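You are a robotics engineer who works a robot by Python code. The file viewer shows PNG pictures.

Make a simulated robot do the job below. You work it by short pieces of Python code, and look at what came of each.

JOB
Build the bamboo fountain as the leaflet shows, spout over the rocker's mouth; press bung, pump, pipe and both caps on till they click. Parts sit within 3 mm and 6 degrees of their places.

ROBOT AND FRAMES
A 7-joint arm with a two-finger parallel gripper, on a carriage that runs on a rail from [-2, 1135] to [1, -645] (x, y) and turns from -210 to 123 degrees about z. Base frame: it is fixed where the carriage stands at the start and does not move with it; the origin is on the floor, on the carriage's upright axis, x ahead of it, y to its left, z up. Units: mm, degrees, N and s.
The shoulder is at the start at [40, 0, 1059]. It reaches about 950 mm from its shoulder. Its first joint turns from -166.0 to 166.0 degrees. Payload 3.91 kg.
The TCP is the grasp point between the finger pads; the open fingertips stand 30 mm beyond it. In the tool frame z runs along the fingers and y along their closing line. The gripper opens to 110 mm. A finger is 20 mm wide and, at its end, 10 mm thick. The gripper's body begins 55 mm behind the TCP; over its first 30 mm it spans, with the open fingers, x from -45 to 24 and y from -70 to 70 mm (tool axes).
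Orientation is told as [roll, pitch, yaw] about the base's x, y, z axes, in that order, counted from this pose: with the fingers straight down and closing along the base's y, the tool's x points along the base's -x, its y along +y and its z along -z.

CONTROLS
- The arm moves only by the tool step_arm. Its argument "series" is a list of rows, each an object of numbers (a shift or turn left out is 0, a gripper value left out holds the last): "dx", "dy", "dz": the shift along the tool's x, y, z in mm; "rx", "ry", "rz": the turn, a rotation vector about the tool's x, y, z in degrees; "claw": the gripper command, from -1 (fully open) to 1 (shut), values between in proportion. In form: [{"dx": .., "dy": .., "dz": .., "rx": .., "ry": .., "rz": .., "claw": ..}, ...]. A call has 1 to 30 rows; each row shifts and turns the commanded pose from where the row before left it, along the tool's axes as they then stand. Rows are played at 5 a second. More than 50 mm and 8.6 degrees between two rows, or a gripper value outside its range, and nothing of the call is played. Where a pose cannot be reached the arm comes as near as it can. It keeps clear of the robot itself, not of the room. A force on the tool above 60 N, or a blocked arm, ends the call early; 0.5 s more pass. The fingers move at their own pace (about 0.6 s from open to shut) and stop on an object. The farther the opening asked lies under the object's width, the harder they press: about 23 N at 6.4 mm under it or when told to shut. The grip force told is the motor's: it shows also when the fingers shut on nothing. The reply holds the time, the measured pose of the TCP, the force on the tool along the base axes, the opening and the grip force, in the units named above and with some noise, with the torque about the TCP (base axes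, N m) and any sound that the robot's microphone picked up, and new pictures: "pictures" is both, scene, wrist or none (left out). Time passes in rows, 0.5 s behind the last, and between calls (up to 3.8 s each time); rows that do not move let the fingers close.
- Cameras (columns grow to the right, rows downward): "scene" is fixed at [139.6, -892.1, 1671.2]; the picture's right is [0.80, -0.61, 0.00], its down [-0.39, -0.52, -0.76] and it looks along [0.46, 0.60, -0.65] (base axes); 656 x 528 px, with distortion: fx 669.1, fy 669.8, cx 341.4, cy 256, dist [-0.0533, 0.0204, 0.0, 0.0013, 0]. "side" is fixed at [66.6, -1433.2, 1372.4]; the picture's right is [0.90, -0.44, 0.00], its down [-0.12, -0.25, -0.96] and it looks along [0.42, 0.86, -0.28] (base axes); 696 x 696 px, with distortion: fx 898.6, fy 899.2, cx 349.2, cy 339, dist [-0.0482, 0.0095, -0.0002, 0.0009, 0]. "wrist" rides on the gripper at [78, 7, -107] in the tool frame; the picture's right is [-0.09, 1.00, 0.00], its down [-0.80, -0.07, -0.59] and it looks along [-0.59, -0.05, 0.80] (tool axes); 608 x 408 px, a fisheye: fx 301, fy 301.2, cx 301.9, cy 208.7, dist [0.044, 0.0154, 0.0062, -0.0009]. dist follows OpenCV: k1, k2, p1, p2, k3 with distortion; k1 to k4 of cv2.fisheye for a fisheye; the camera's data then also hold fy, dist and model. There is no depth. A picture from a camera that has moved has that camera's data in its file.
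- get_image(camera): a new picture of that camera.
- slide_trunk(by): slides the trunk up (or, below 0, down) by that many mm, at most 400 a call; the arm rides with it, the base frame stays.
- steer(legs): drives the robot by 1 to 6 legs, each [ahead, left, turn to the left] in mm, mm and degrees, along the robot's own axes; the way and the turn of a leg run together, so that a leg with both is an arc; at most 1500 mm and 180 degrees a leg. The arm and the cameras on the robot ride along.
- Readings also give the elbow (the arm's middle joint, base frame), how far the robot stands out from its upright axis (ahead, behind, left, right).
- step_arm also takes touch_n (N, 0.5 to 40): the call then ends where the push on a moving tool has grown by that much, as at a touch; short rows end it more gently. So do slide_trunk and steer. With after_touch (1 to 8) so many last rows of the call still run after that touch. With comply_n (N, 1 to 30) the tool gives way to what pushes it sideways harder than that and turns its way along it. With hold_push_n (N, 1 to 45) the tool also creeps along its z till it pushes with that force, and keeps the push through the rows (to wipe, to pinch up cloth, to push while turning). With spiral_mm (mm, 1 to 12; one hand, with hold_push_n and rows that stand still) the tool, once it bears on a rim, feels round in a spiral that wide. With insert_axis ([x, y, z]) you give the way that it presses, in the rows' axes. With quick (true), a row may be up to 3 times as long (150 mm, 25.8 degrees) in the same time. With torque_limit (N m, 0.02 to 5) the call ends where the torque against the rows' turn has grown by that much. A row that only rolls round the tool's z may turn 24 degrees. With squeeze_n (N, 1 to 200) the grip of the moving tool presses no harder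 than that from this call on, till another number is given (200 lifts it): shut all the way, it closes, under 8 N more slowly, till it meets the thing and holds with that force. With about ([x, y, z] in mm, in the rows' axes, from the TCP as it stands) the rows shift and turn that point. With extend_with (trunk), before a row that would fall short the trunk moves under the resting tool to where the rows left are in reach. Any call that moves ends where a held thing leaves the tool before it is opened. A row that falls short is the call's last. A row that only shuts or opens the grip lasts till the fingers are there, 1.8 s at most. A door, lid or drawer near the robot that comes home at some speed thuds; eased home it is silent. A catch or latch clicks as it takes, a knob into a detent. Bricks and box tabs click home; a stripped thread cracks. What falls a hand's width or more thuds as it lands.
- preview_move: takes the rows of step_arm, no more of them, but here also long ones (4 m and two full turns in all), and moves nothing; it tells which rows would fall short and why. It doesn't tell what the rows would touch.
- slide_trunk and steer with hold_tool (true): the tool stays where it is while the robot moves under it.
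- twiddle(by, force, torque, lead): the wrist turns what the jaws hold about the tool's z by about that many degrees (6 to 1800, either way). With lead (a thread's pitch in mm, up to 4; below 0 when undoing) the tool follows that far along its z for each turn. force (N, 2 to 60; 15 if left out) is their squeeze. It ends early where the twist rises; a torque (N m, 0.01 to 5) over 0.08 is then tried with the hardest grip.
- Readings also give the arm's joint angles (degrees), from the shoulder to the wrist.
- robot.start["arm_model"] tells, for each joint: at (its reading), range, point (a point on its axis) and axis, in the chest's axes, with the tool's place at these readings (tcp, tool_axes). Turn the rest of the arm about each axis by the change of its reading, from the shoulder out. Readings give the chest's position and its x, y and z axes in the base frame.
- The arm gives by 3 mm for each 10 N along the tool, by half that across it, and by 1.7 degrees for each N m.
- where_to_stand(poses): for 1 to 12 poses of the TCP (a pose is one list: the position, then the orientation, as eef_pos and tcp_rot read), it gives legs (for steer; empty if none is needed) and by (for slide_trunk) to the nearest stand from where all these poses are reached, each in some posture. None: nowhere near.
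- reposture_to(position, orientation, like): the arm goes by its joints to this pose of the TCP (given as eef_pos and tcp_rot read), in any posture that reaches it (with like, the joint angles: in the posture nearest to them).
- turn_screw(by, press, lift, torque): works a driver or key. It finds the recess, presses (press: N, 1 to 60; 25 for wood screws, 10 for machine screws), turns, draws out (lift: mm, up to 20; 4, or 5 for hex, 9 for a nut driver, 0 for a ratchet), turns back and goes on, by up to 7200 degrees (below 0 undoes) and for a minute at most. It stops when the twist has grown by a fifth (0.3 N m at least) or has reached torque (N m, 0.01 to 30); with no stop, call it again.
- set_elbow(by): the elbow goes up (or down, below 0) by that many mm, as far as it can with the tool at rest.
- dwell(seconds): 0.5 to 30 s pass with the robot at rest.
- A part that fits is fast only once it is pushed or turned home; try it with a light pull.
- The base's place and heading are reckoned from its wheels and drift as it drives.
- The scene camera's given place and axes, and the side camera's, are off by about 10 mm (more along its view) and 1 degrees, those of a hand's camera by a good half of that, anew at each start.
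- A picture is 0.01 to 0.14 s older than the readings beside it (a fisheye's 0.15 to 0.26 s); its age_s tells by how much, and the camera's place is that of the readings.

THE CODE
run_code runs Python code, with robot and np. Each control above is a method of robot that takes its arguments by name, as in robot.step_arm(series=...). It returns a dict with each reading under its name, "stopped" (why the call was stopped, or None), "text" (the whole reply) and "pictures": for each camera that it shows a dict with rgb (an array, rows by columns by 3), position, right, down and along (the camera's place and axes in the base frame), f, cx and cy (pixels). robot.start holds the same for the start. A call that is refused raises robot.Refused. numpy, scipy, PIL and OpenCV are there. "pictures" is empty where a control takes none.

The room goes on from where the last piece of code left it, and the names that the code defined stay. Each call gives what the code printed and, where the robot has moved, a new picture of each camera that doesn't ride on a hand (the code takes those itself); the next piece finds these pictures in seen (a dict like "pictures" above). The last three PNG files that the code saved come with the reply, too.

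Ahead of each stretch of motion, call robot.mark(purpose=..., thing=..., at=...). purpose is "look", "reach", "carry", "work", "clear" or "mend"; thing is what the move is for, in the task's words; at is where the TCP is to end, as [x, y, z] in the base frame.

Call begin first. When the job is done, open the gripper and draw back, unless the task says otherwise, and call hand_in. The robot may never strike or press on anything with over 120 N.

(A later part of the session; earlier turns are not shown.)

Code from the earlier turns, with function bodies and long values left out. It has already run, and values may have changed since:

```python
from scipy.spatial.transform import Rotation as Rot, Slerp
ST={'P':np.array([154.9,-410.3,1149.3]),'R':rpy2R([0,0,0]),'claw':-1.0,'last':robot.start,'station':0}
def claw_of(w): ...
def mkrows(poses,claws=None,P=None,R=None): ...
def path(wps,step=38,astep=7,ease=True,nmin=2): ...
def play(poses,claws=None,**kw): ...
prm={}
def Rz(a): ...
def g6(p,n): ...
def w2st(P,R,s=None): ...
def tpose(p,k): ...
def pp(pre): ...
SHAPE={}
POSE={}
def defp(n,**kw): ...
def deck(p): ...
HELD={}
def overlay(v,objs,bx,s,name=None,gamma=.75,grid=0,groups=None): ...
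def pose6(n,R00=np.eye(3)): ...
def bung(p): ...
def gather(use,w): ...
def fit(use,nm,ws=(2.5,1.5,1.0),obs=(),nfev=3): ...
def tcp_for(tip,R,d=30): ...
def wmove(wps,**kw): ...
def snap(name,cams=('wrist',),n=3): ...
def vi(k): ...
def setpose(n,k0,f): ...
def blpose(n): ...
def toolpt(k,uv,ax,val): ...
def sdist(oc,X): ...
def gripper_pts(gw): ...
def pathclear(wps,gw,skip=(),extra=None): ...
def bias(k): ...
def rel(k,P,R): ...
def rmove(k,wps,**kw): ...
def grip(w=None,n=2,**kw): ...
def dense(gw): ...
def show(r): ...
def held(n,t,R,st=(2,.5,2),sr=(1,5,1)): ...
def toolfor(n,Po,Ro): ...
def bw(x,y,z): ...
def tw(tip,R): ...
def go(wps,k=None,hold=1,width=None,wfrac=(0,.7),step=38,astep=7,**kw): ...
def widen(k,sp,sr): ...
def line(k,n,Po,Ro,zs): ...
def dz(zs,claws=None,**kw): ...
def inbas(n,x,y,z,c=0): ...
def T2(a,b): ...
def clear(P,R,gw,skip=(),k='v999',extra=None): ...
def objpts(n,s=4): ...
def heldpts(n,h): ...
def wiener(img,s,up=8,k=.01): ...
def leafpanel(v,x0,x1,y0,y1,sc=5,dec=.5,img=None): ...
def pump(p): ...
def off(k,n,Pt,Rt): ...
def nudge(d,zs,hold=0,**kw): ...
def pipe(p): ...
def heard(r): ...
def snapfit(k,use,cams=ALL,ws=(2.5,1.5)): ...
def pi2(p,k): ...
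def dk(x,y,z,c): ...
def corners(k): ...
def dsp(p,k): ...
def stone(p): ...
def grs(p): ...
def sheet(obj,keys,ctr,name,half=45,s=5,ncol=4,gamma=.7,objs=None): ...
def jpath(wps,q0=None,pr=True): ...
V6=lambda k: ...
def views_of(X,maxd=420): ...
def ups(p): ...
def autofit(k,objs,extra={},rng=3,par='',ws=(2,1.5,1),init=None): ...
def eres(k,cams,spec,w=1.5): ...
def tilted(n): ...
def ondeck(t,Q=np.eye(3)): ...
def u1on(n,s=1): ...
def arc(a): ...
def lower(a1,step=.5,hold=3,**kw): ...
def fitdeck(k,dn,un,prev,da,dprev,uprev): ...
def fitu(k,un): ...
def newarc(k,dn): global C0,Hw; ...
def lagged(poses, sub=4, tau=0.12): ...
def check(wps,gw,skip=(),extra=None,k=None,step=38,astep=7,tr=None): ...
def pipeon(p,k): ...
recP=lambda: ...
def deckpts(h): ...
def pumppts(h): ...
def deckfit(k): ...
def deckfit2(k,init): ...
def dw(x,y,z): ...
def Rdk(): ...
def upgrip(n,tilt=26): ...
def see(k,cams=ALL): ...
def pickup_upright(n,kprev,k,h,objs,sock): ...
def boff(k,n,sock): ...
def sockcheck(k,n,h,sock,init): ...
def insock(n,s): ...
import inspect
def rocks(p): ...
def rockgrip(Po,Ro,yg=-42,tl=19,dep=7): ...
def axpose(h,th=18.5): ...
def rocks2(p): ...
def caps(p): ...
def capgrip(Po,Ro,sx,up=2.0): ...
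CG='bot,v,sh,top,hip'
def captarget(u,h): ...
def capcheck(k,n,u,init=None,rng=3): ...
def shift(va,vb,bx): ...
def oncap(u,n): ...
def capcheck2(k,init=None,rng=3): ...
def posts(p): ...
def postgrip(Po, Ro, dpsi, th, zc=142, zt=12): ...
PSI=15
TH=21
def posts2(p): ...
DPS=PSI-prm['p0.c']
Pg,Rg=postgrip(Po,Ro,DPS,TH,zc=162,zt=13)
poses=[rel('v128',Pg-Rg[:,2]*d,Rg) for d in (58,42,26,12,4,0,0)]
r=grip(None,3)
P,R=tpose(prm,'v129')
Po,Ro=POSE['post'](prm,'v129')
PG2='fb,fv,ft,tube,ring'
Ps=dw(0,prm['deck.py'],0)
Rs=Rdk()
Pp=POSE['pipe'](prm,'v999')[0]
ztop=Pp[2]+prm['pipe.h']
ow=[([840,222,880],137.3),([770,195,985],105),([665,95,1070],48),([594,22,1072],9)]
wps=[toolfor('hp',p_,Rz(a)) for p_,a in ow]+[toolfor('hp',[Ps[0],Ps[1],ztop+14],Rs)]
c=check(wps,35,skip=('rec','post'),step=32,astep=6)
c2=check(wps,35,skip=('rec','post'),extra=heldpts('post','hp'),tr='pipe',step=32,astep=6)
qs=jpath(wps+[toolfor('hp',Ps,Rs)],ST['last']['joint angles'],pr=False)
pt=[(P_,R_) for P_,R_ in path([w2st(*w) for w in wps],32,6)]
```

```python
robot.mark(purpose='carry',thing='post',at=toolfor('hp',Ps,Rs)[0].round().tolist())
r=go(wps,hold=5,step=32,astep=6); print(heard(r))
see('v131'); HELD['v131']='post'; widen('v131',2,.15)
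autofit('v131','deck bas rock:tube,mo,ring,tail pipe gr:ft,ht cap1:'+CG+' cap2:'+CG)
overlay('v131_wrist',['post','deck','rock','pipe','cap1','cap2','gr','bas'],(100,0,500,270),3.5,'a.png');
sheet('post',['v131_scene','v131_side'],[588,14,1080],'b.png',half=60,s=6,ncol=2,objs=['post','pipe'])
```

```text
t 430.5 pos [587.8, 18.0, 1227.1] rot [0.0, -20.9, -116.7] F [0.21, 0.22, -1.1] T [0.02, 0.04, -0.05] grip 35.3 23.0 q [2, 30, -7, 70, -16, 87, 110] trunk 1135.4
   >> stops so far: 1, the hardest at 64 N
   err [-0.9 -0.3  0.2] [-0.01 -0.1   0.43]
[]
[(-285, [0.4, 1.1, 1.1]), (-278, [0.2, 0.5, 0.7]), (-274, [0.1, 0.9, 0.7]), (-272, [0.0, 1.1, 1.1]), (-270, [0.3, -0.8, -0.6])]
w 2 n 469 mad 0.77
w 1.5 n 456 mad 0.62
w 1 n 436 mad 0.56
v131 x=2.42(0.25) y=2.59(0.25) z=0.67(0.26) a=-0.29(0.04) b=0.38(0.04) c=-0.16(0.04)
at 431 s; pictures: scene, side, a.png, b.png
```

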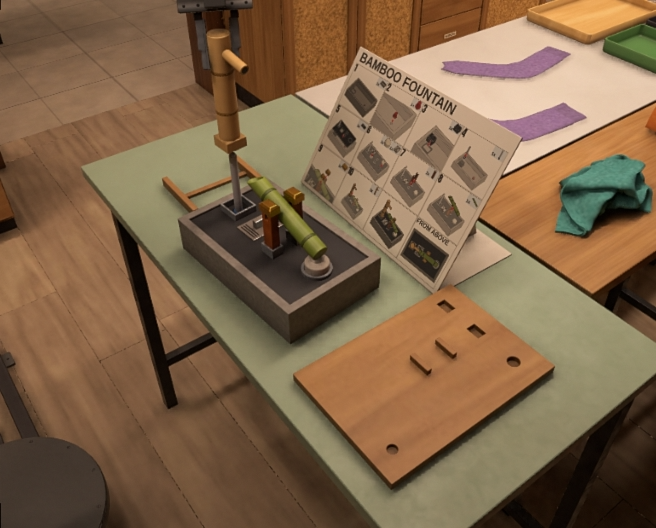

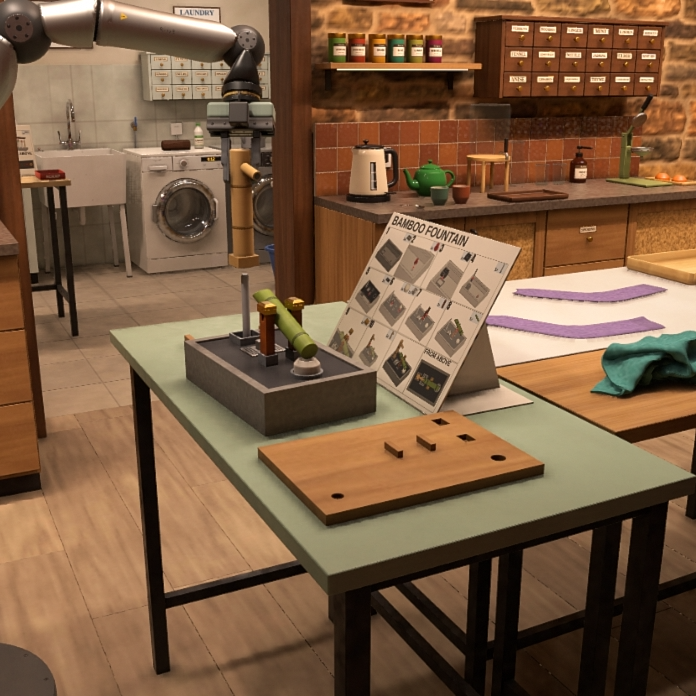

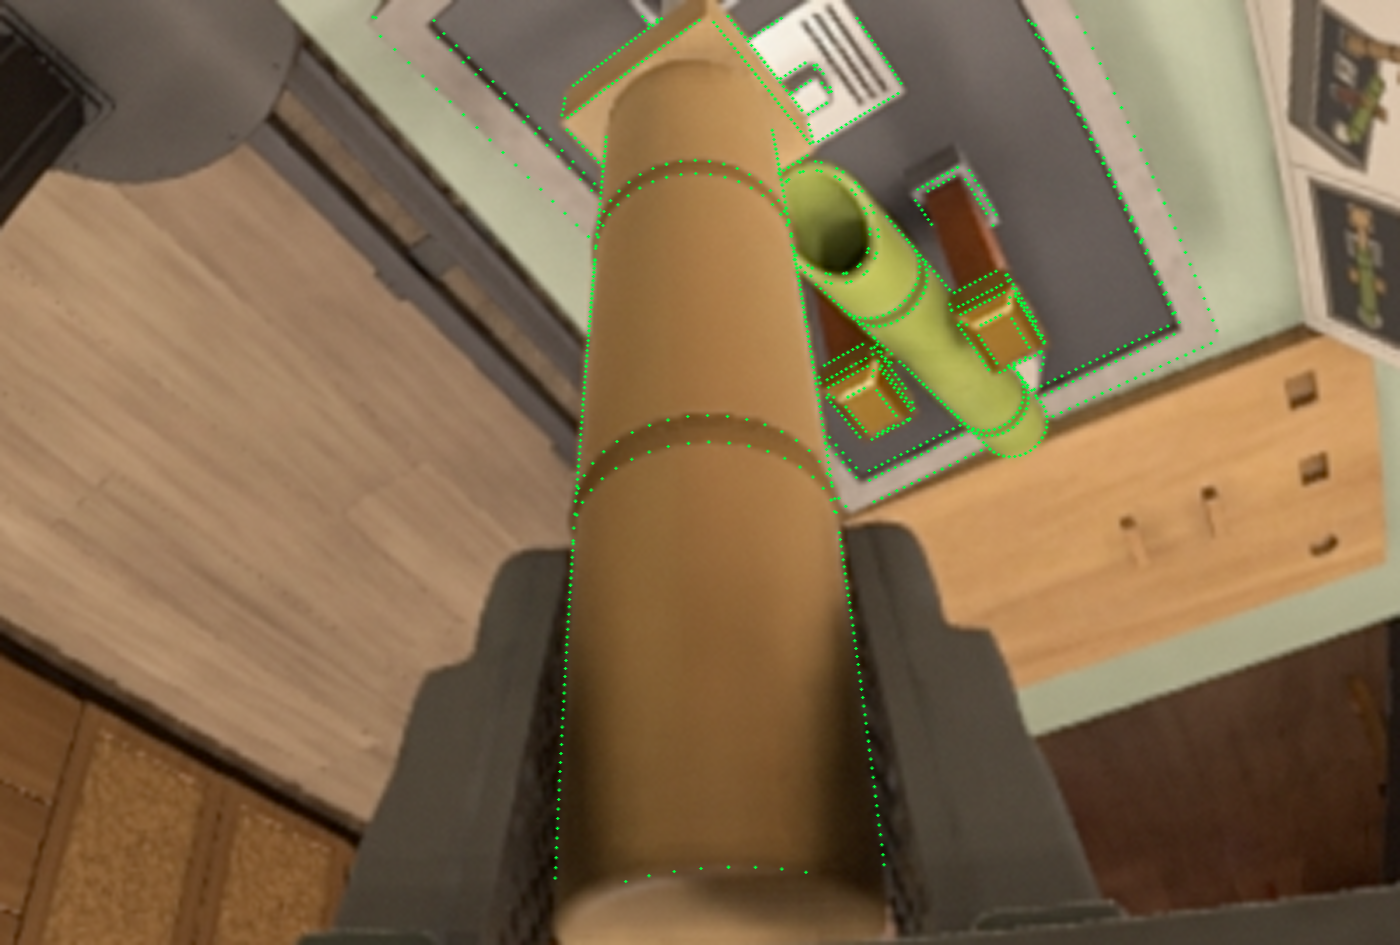

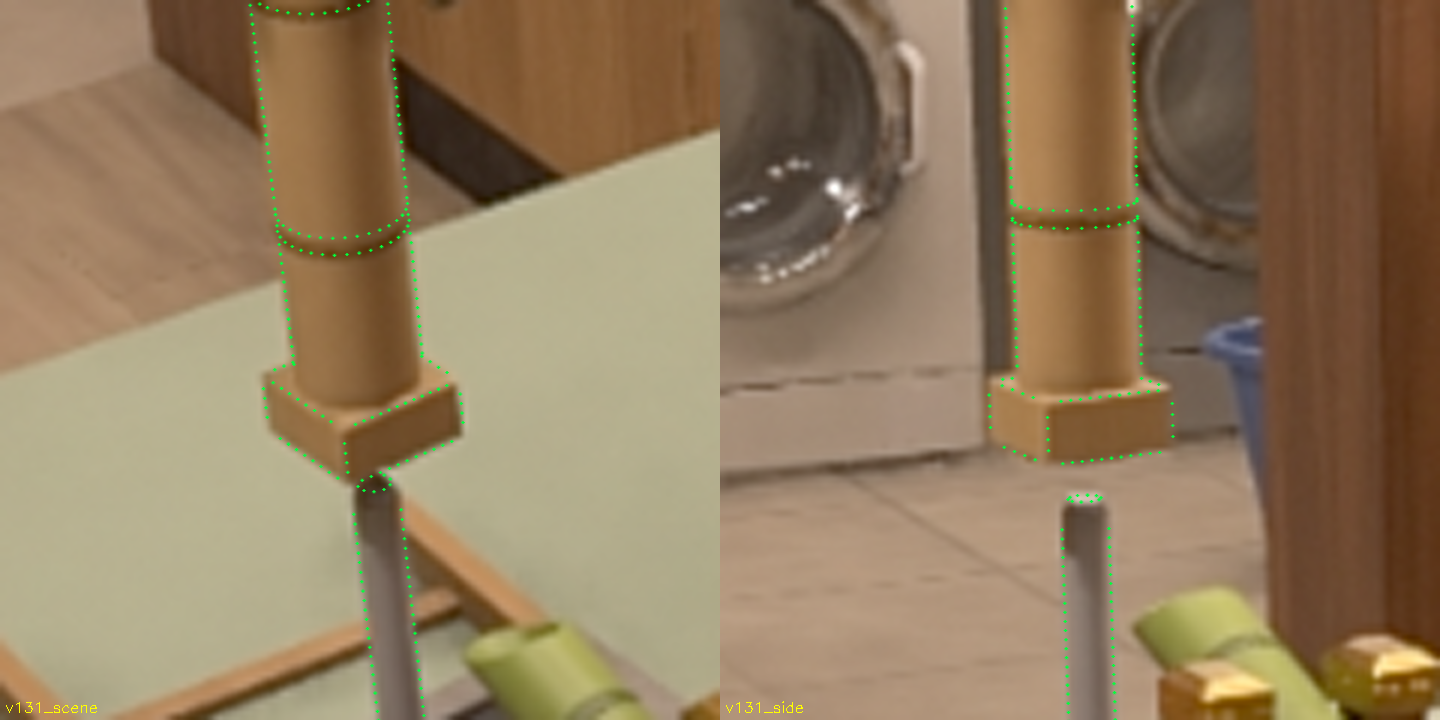

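```python
WO='deck bas rock:tube,mo,ring,tail pipe gr:ft,ht cap1:'+CG+' cap2:'+CG
def postcheck(k,init=None,new=True,par=''):
    if new:
        see(k); HELD[k]='post'; widen(k,2,.15)
        if init:
            for c_ in 'xyzabc': prm[k+'.'+c_]=prm[init+'.'+c_]
    fit({k+'_wrist':WO+(' post:'+PG2 if par else ''),k+'_scene':'post:'+PG2,k+'_side':'post:'+PG2},V6(k)+' '+par,ws=(2.5,2,1.5,1)); pp(k+' '+par)
    return off(k,'post',Ps,Rs)
postcheck('v131',new=False)
postcheck('v131',new=False,par='hp')
# the pipe as the fixed cameras see it
_pp=POSE['pipe']; defp('dp',x=(0,2),y=(0,2),z=(0,2),a=(0,1),b=(0,1),c=(0,.001))
POSE['pipe']=lambda p,k:(lambda P,R:(P+g6(p,'dp')[0],g6(p,'dp')[1]@R))(*_pp(p,k)) if vi(k)>=104 else _pp(p,k)
fit({'v127_wrist':'pipe','v126_wrist':'pipe','v106_wrist':'pipe','v131_scene':'pipe','v131_side':'pipe','v127_scene':'pipe','v127_side':'pipe'},'dp',ws=(2,1.5,1)); pp('dp')
P_,R_=POSE['pipe'](prm,'v999'); print('pipe top',Rs.T@(P_+R_[:,2]*prm['pipe.h']-Ps),'pipe at deck',Rs.T@(P_+R_[:,2]*25-Ps))
sheet('post',['v131_scene','v131_side'],[588,14,1050],'b.png',half=30,s=12,ncol=2,objs=['post','pipe'])
```

```text
w 2.5 n 675 mad 0.84
w 2 n 660 mad 0.7
w 1.5 n 651 mad 0.67
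w 1 n 620 mad 0.63
v131 x=1.38(0.12) y=2.32(0.21) z=0.03(0.09) a=-0.32(0.04) b=0.22(0.03) c=-0.08(0.03)
v131 offset [  0.58   1.78 137.89] rot [-0.24  0.19  0.27] bias [0.91 2.6  0.28]
w 2.5 n 936 mad 0.64
w 2 n 926 mad 0.58
w 1.5 n 917 mad 0.54
w 1 n 876 mad 0.52
v131 x=1.43(0.13) y=2.30(0.22) z=0.13(0.18) a=-0.31(0.04) b=0.22(0.03) c=-0.09(0.03)
hp x=59.28(0.07) y=0.22(0.05) z=162.52(0.18) a=0.05(0.09) b=-0.04(0.05) c=0.24(0.21)
v131 offset [  0.64   1.91 137.85] rot [-0.16  0.16  0.05] bias [0.96 2.58 0.39]
w 2 n 425 mad 0.51
w 1.5 n 423 mad 0.48
w 1 n 422 mad 0.48
dp x=-0.13(0.11) y=0.14(0.12) z=-0.50(0.09) a=-0.08(0.07) b=-0.00(0.06) c=0.00(0.00)
pipe top [  0.21   0.01 123.09] pipe at deck [ 0.2  -0.16 -0.03]
at 431 s; pictures: b.png
```

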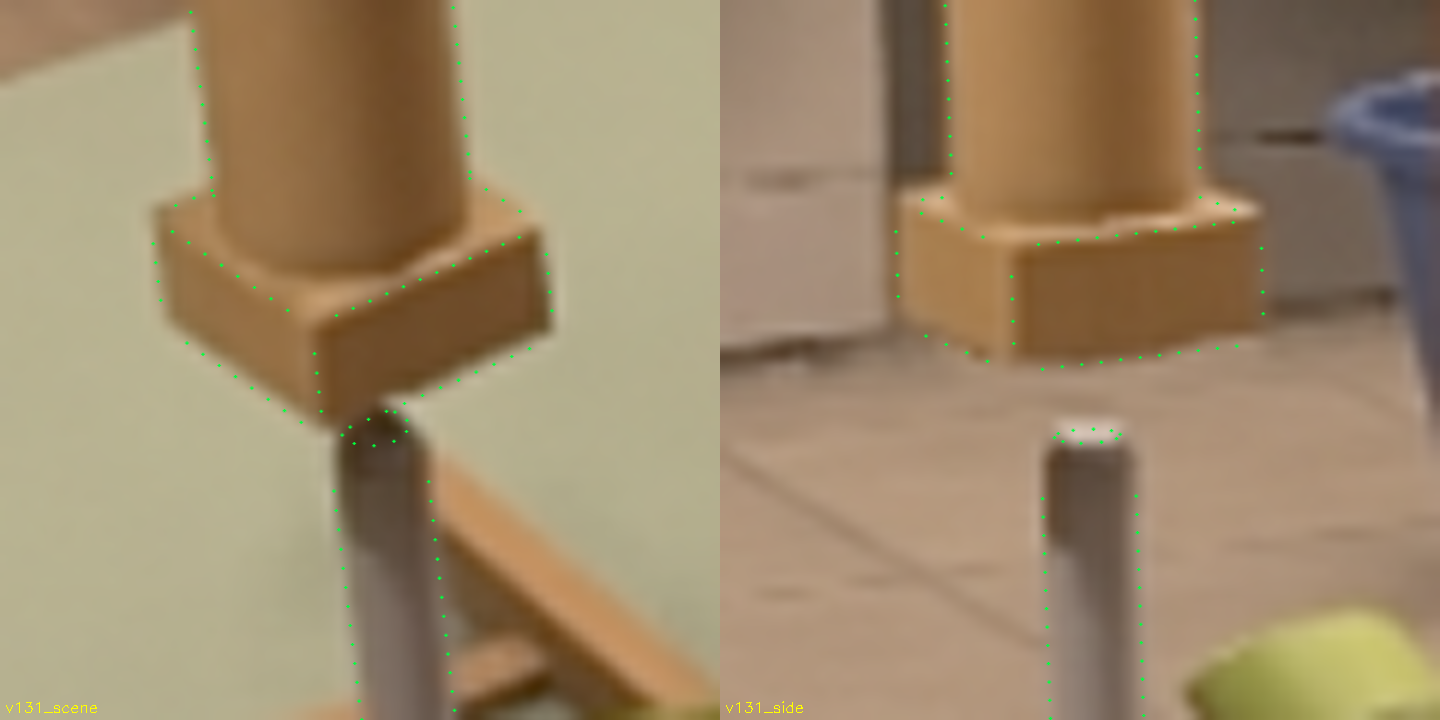

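```python
r=play(line('v131','hp',Ps+[0.1,0,0],Rs,[135,131,127,124,121,117,110,100,100,100,100]),touch_n=2); print(r['stopped'],heard(r))
postcheck('v132',init='v131')
overlay('v132_wrist',['post','deck','rock','pipe','cap1','cap2','gr','bas'],(200,0,440,170),5,'a.png');
sheet('post',['v132_scene','v132_side'],[588,14,1010],'b.png',half=30,s=12,ncol=2,objs=['post','pipe'])
```

```text
t 433.1 pos [587.7, 15.6, 1189.3] rot [0.0, -20.9, -116.7] F [0.13, -0.04, -0.73] T [-0.04, 0.02, 0.02] grip 35.3 23.2 q [2, 31, -7, 75, -16, 81, 111] trunk 1135.4
   >> stops so far: 1, the hardest at 64 N
   err [-0.2 -0.2  0.3] [-0.18  0.04  0.48]
None []
w 2.5 n 693 mad 0.64
w 2 n 679 mad 0.58
w 1.5 n 667 mad 0.57
w 1 n 653 mad 0.57
v132 x=1.18(0.11) y=2.44(0.17) z=-0.94(0.08) a=-0.27(0.04) b=0.21(0.03) c=-0.01(0.03)
v132 offset [-0.5  -0.24 99.74] rot [-0.15  0.16  0.14] bias [0.82 2.8  0.12]
at 433 s; pictures: scene, side, a.png, b.png
```

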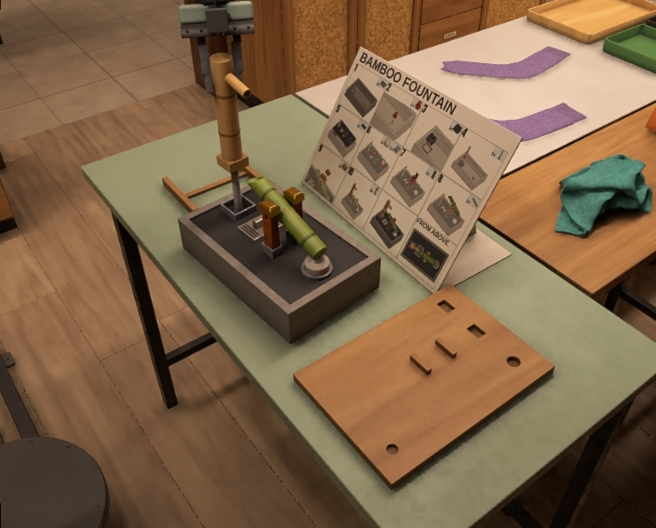

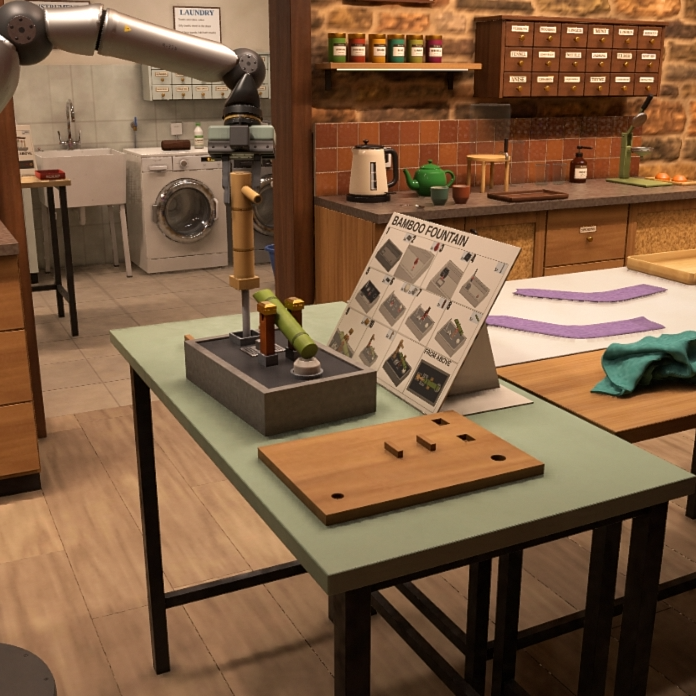

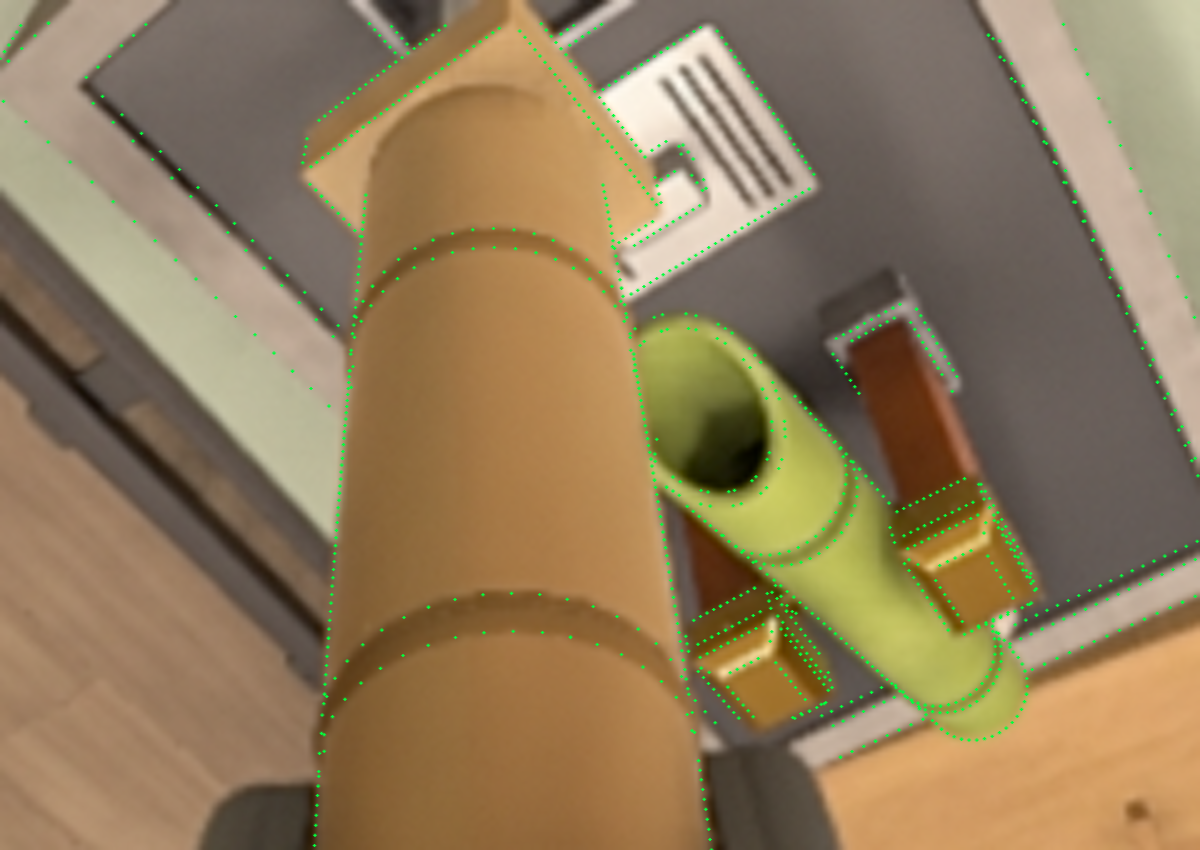

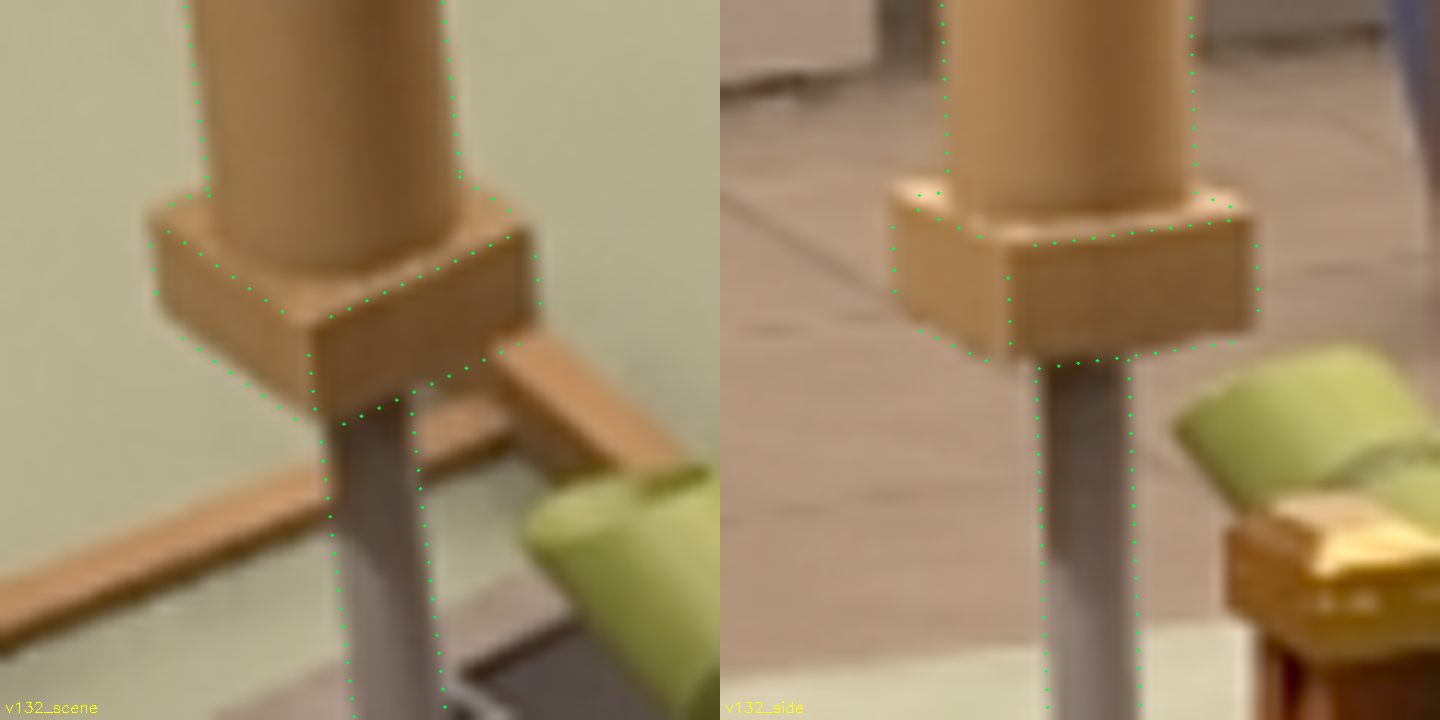

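```python
r=play(line('v132','hp',Ps,Rs,[90,75,60,45,32,23,18,18,18,18,18]),touch_n=2); print(r['stopped'],heard(r))
postcheck('v133',init='v132')
overlay('v133_wrist',['post','deck','rock','gr'],(235,0,375,90),9,'a.png');
sheet('post',['v133_scene','v133_side'],[588,14,940],'b.png',half=30,s=12,ncol=2,objs=['post','deck'])
```

```text
t 437.4 pos [588.1, 15.2, 1108.8] rot [0.0, -20.3, -117.3] F [-0.07, 0.01, -0.82] T [0.0, 0.04, 0.01] grip 35.3 23.2 q [3, 35, -6, 82, -17, 71, 115] trunk 1135.4
   >> stops so far: 1, the hardest at 64 N
   err [ 0.2 -0.4  1.5] [ 0.19 -0.08  0.01]
None []
w 2.5 n 667 mad 0.78
w 2 n 659 mad 0.73
w 1.5 n 638 mad 0.66
w 1 n 616 mad 0.64
v133 x=1.76(0.10) y=2.19(0.12) z=-0.55(0.07) a=-0.28(0.04) b=0.18(0.03) c=0.05(0.03)
v133 offset [ 1.17 -0.03 18.57] rot [ 0.31 -0.24 -0.38] bias [1.37 1.86 0.71]
at 437 s; pictures: scene, side, a.png, b.png
```

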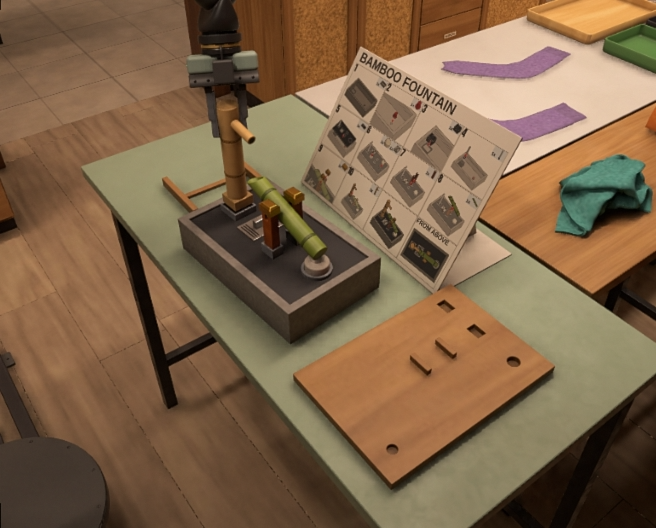

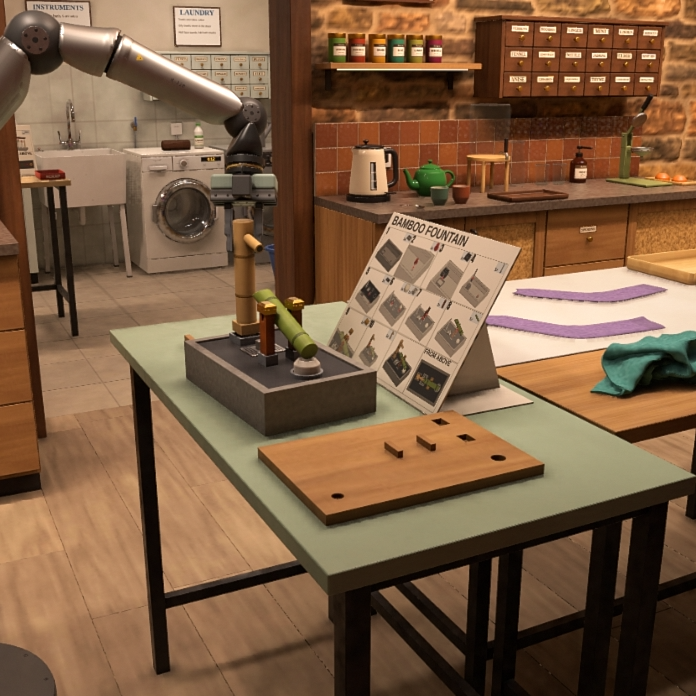

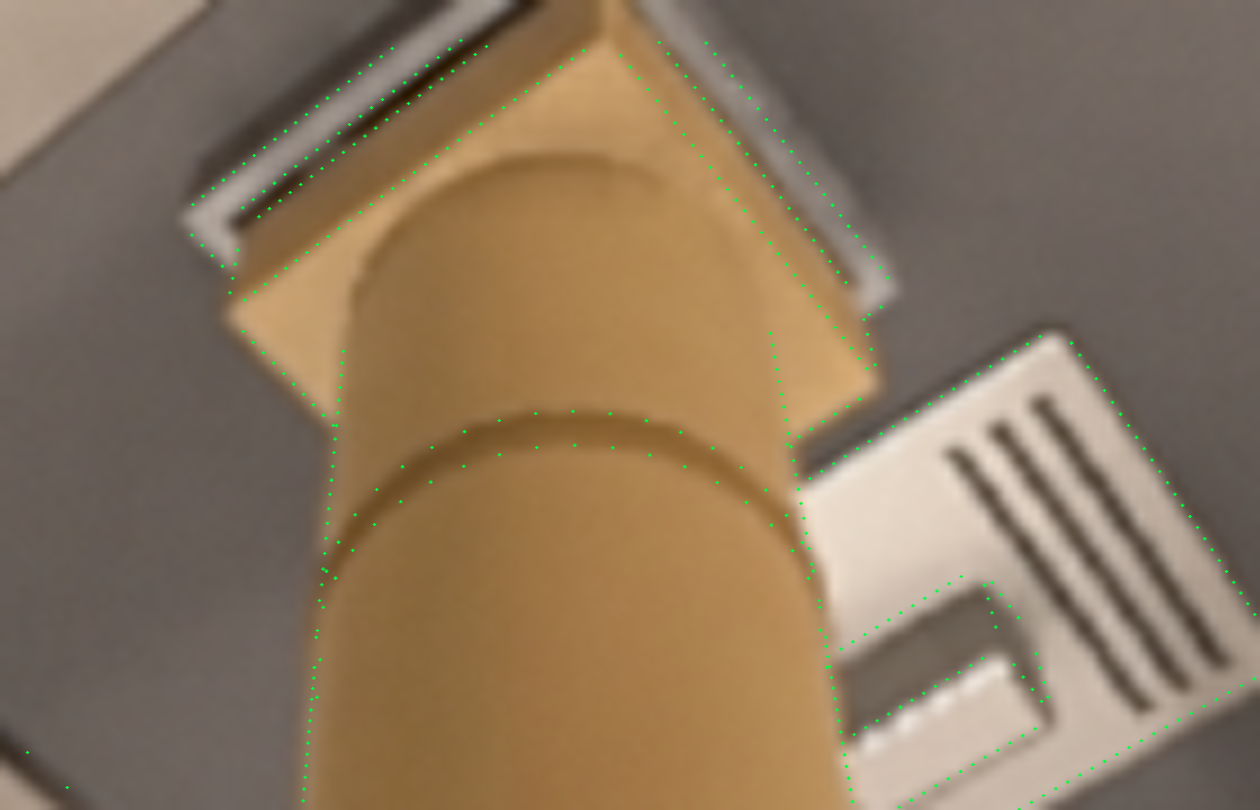

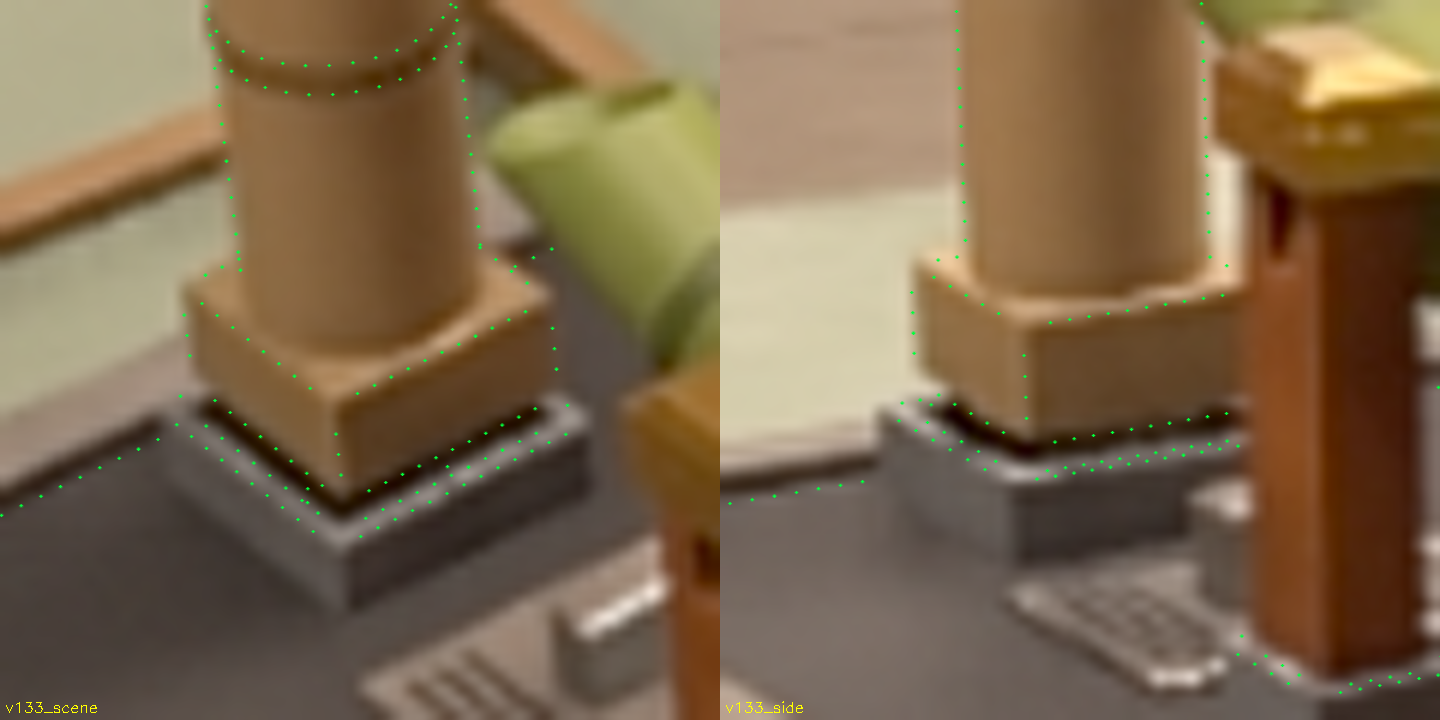

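```python
d=Rs@np.array([-1.1,0,0])
r=nudge(d[:2],[-1,-2,-3,-4,-5.5,-7.5,-11,-14,-17,-19,-20.5,-22],touch_n=3); print(r['stopped'],heard(r))
postcheck('v134',init='v133')
overlay('v134_wrist',['post','deck','rock','gr'],(235,0,375,90),9,'a.png');
sheet('post',['v134_scene','v134_side'],[588,14,935],'b.png',half=30,s=12,ncol=2,objs=['post','deck'])
```

```text
t 439.4 pos [587.5, 16.6, 1104.8] rot [0.0, -20.3, -117.3] F [-1.0, 0.1, -0.4] T [0.02, -0.01, -0.02] grip 35.3 22.8 q [3, 35, -6, 82, -16, 70, 115] trunk 1135.4
   >> stops so far: 1, the hardest at 64 N
   >> stopped in row 7: the force on the tool changed by as much as was asked; the commanded pose now lies on the row's line, as far along as the tool got
stopped in row 7: the force on the tool changed by as much as was asked; the commanded pose now lies on the row's line, as far along as the tool got []
w 2.5 n 644 mad 0.73
w 2 n 631 mad 0.7
w 1.5 n 624 mad 0.68
w 1 n 598 mad 0.67
v134 x=1.00(0.10) y=1.69(0.12) z=-1.11(0.07) a=-0.36(0.04) b=0.13(0.03) c=0.07(0.03)
v134 offset [ 0.74  0.47 13.99] rot [ 0.2  -0.28 -0.33] bias [ 1.17  1.61 -1.38]
at 439 s; pictures: scene, side, a.png, b.png
```

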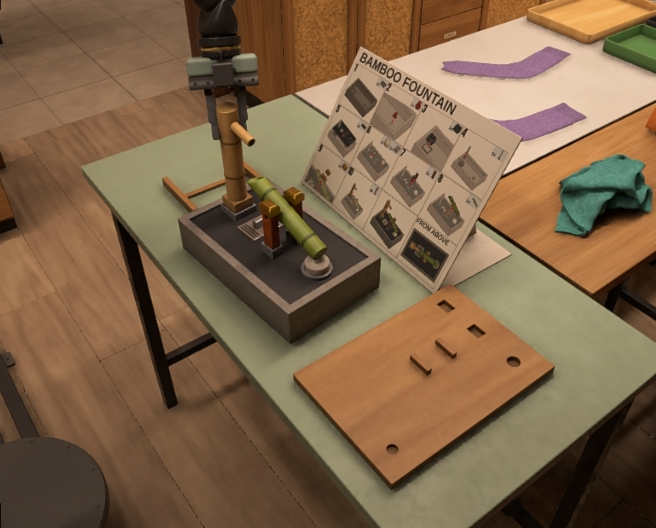

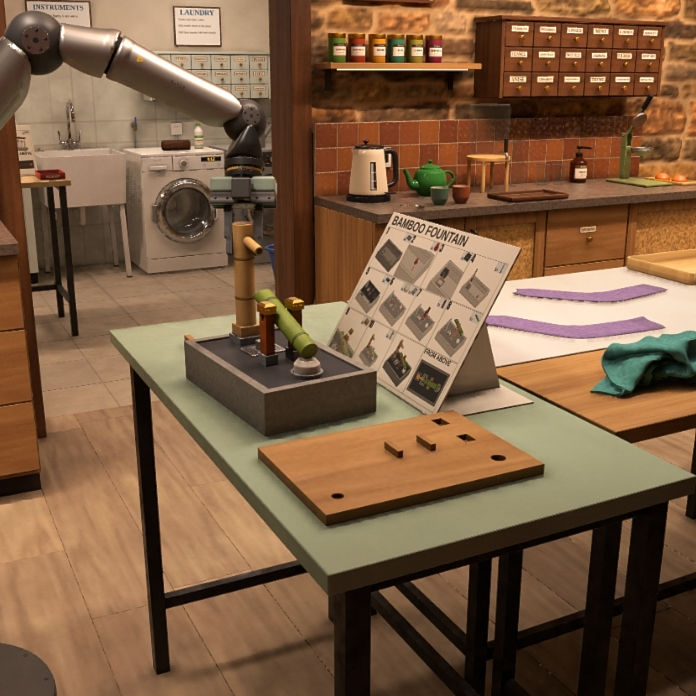

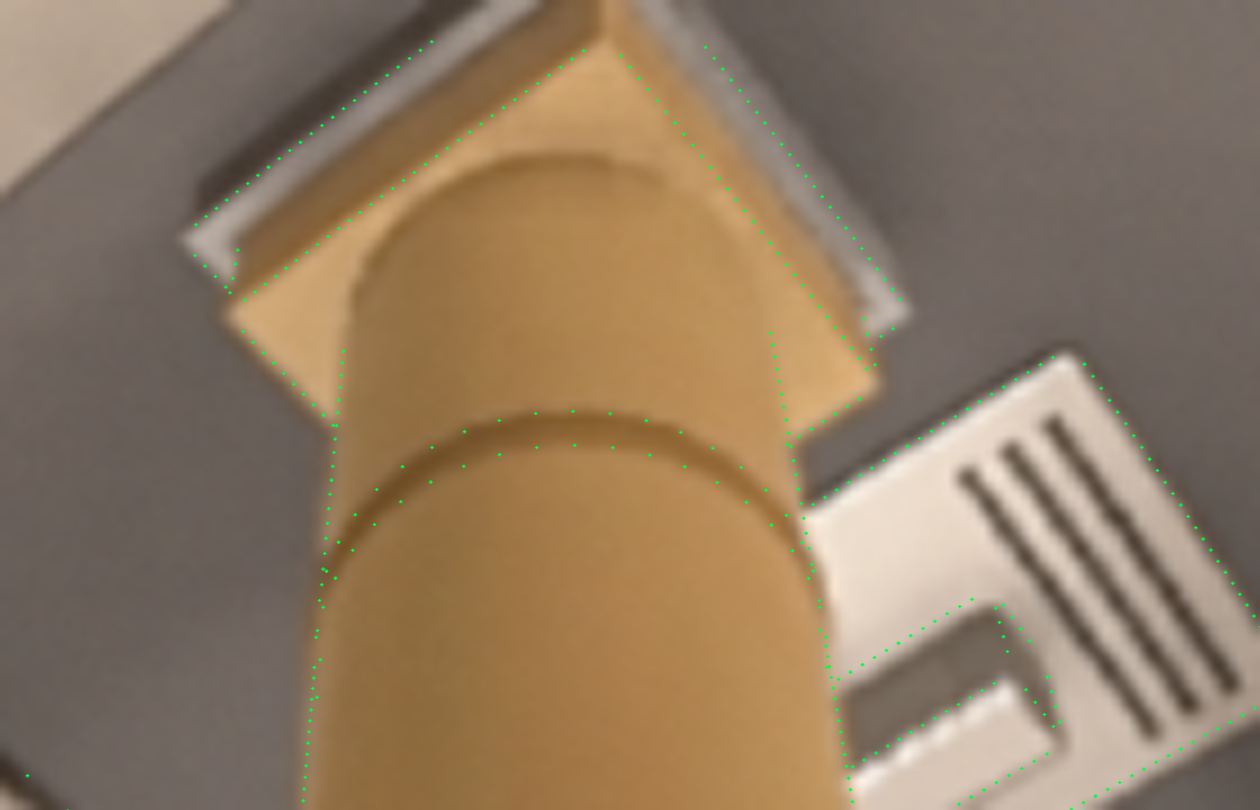

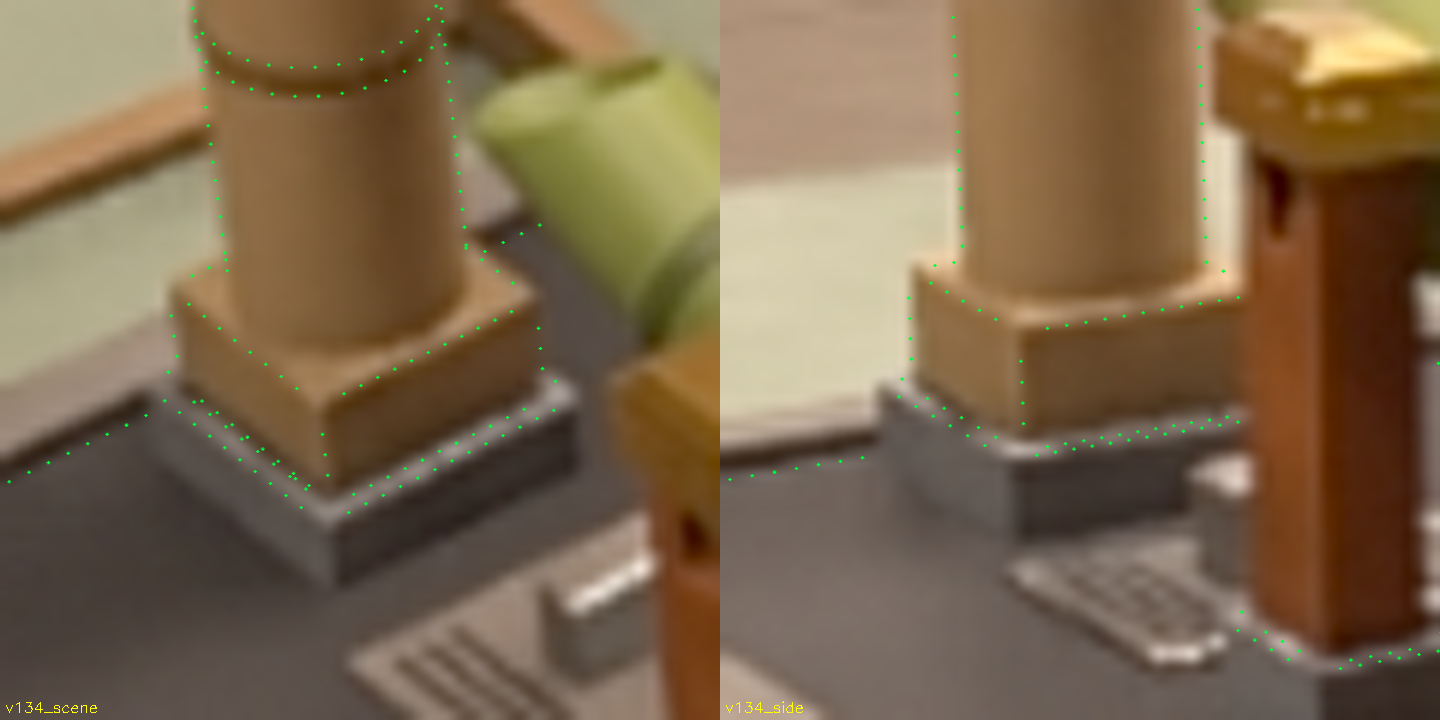

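```python
d=Rs@np.array([-0.9,-0.8,0])
r=nudge(d[:2],[0.6,0.6,-0.5,-1.5,-3,-5,-8,-11,-13,-14.5,-16,-17.5],touch_n=3); print(r['stopped'],heard(r))
postcheck('v135',init='v134')
overlay('v135_wrist',['post','deck','rock','gr'],(235,0,375,90),9,'a.png');
sheet('post',['v135_scene','v135_side'],[588,14,935],'b.png',half=30,s=12,ncol=2,objs=['post','deck'])
```

```text
t 442.1 pos [586.9, 15.6, 1091.1] rot [0.0, -20.3, -117.3] F [-0.2, 1.0, 0.6] T [-0.03, -0.05, 0.0] grip 35.0 23.2 q [3, 36, -7, 84, -16, 69, 116] trunk 1135.4
   >> heard: pop
   >> stops so far: 1, the hardest at 64 N
   >> stopped in row 11: the force on the tool changed by as much as was asked; the commanded pose now lies on the row's line, as far along as the tool got
stopped in row 11: the force on the tool changed by as much as was asked; the commanded pose now lies on the row's line, as far along as the tool got ['heard: pop']
w 2.5 n 636 mad 0.7
w 2 n 644 mad 0.67
w 1.5 n 633 mad 0.64
w 1 n 607 mad 0.6
v135 x=0.45(0.10) y=2.23(0.11) z=0.16(0.07) a=-0.29(0.04) b=0.07(0.03) c=0.10(0.03)
v135 offset [-0.4  -0.57  1.86] rot [ 0.29 -0.32 -0.33] bias [0.63 1.2  0.19]
at 442 s; pictures: scene, side, a.png, b.png
```

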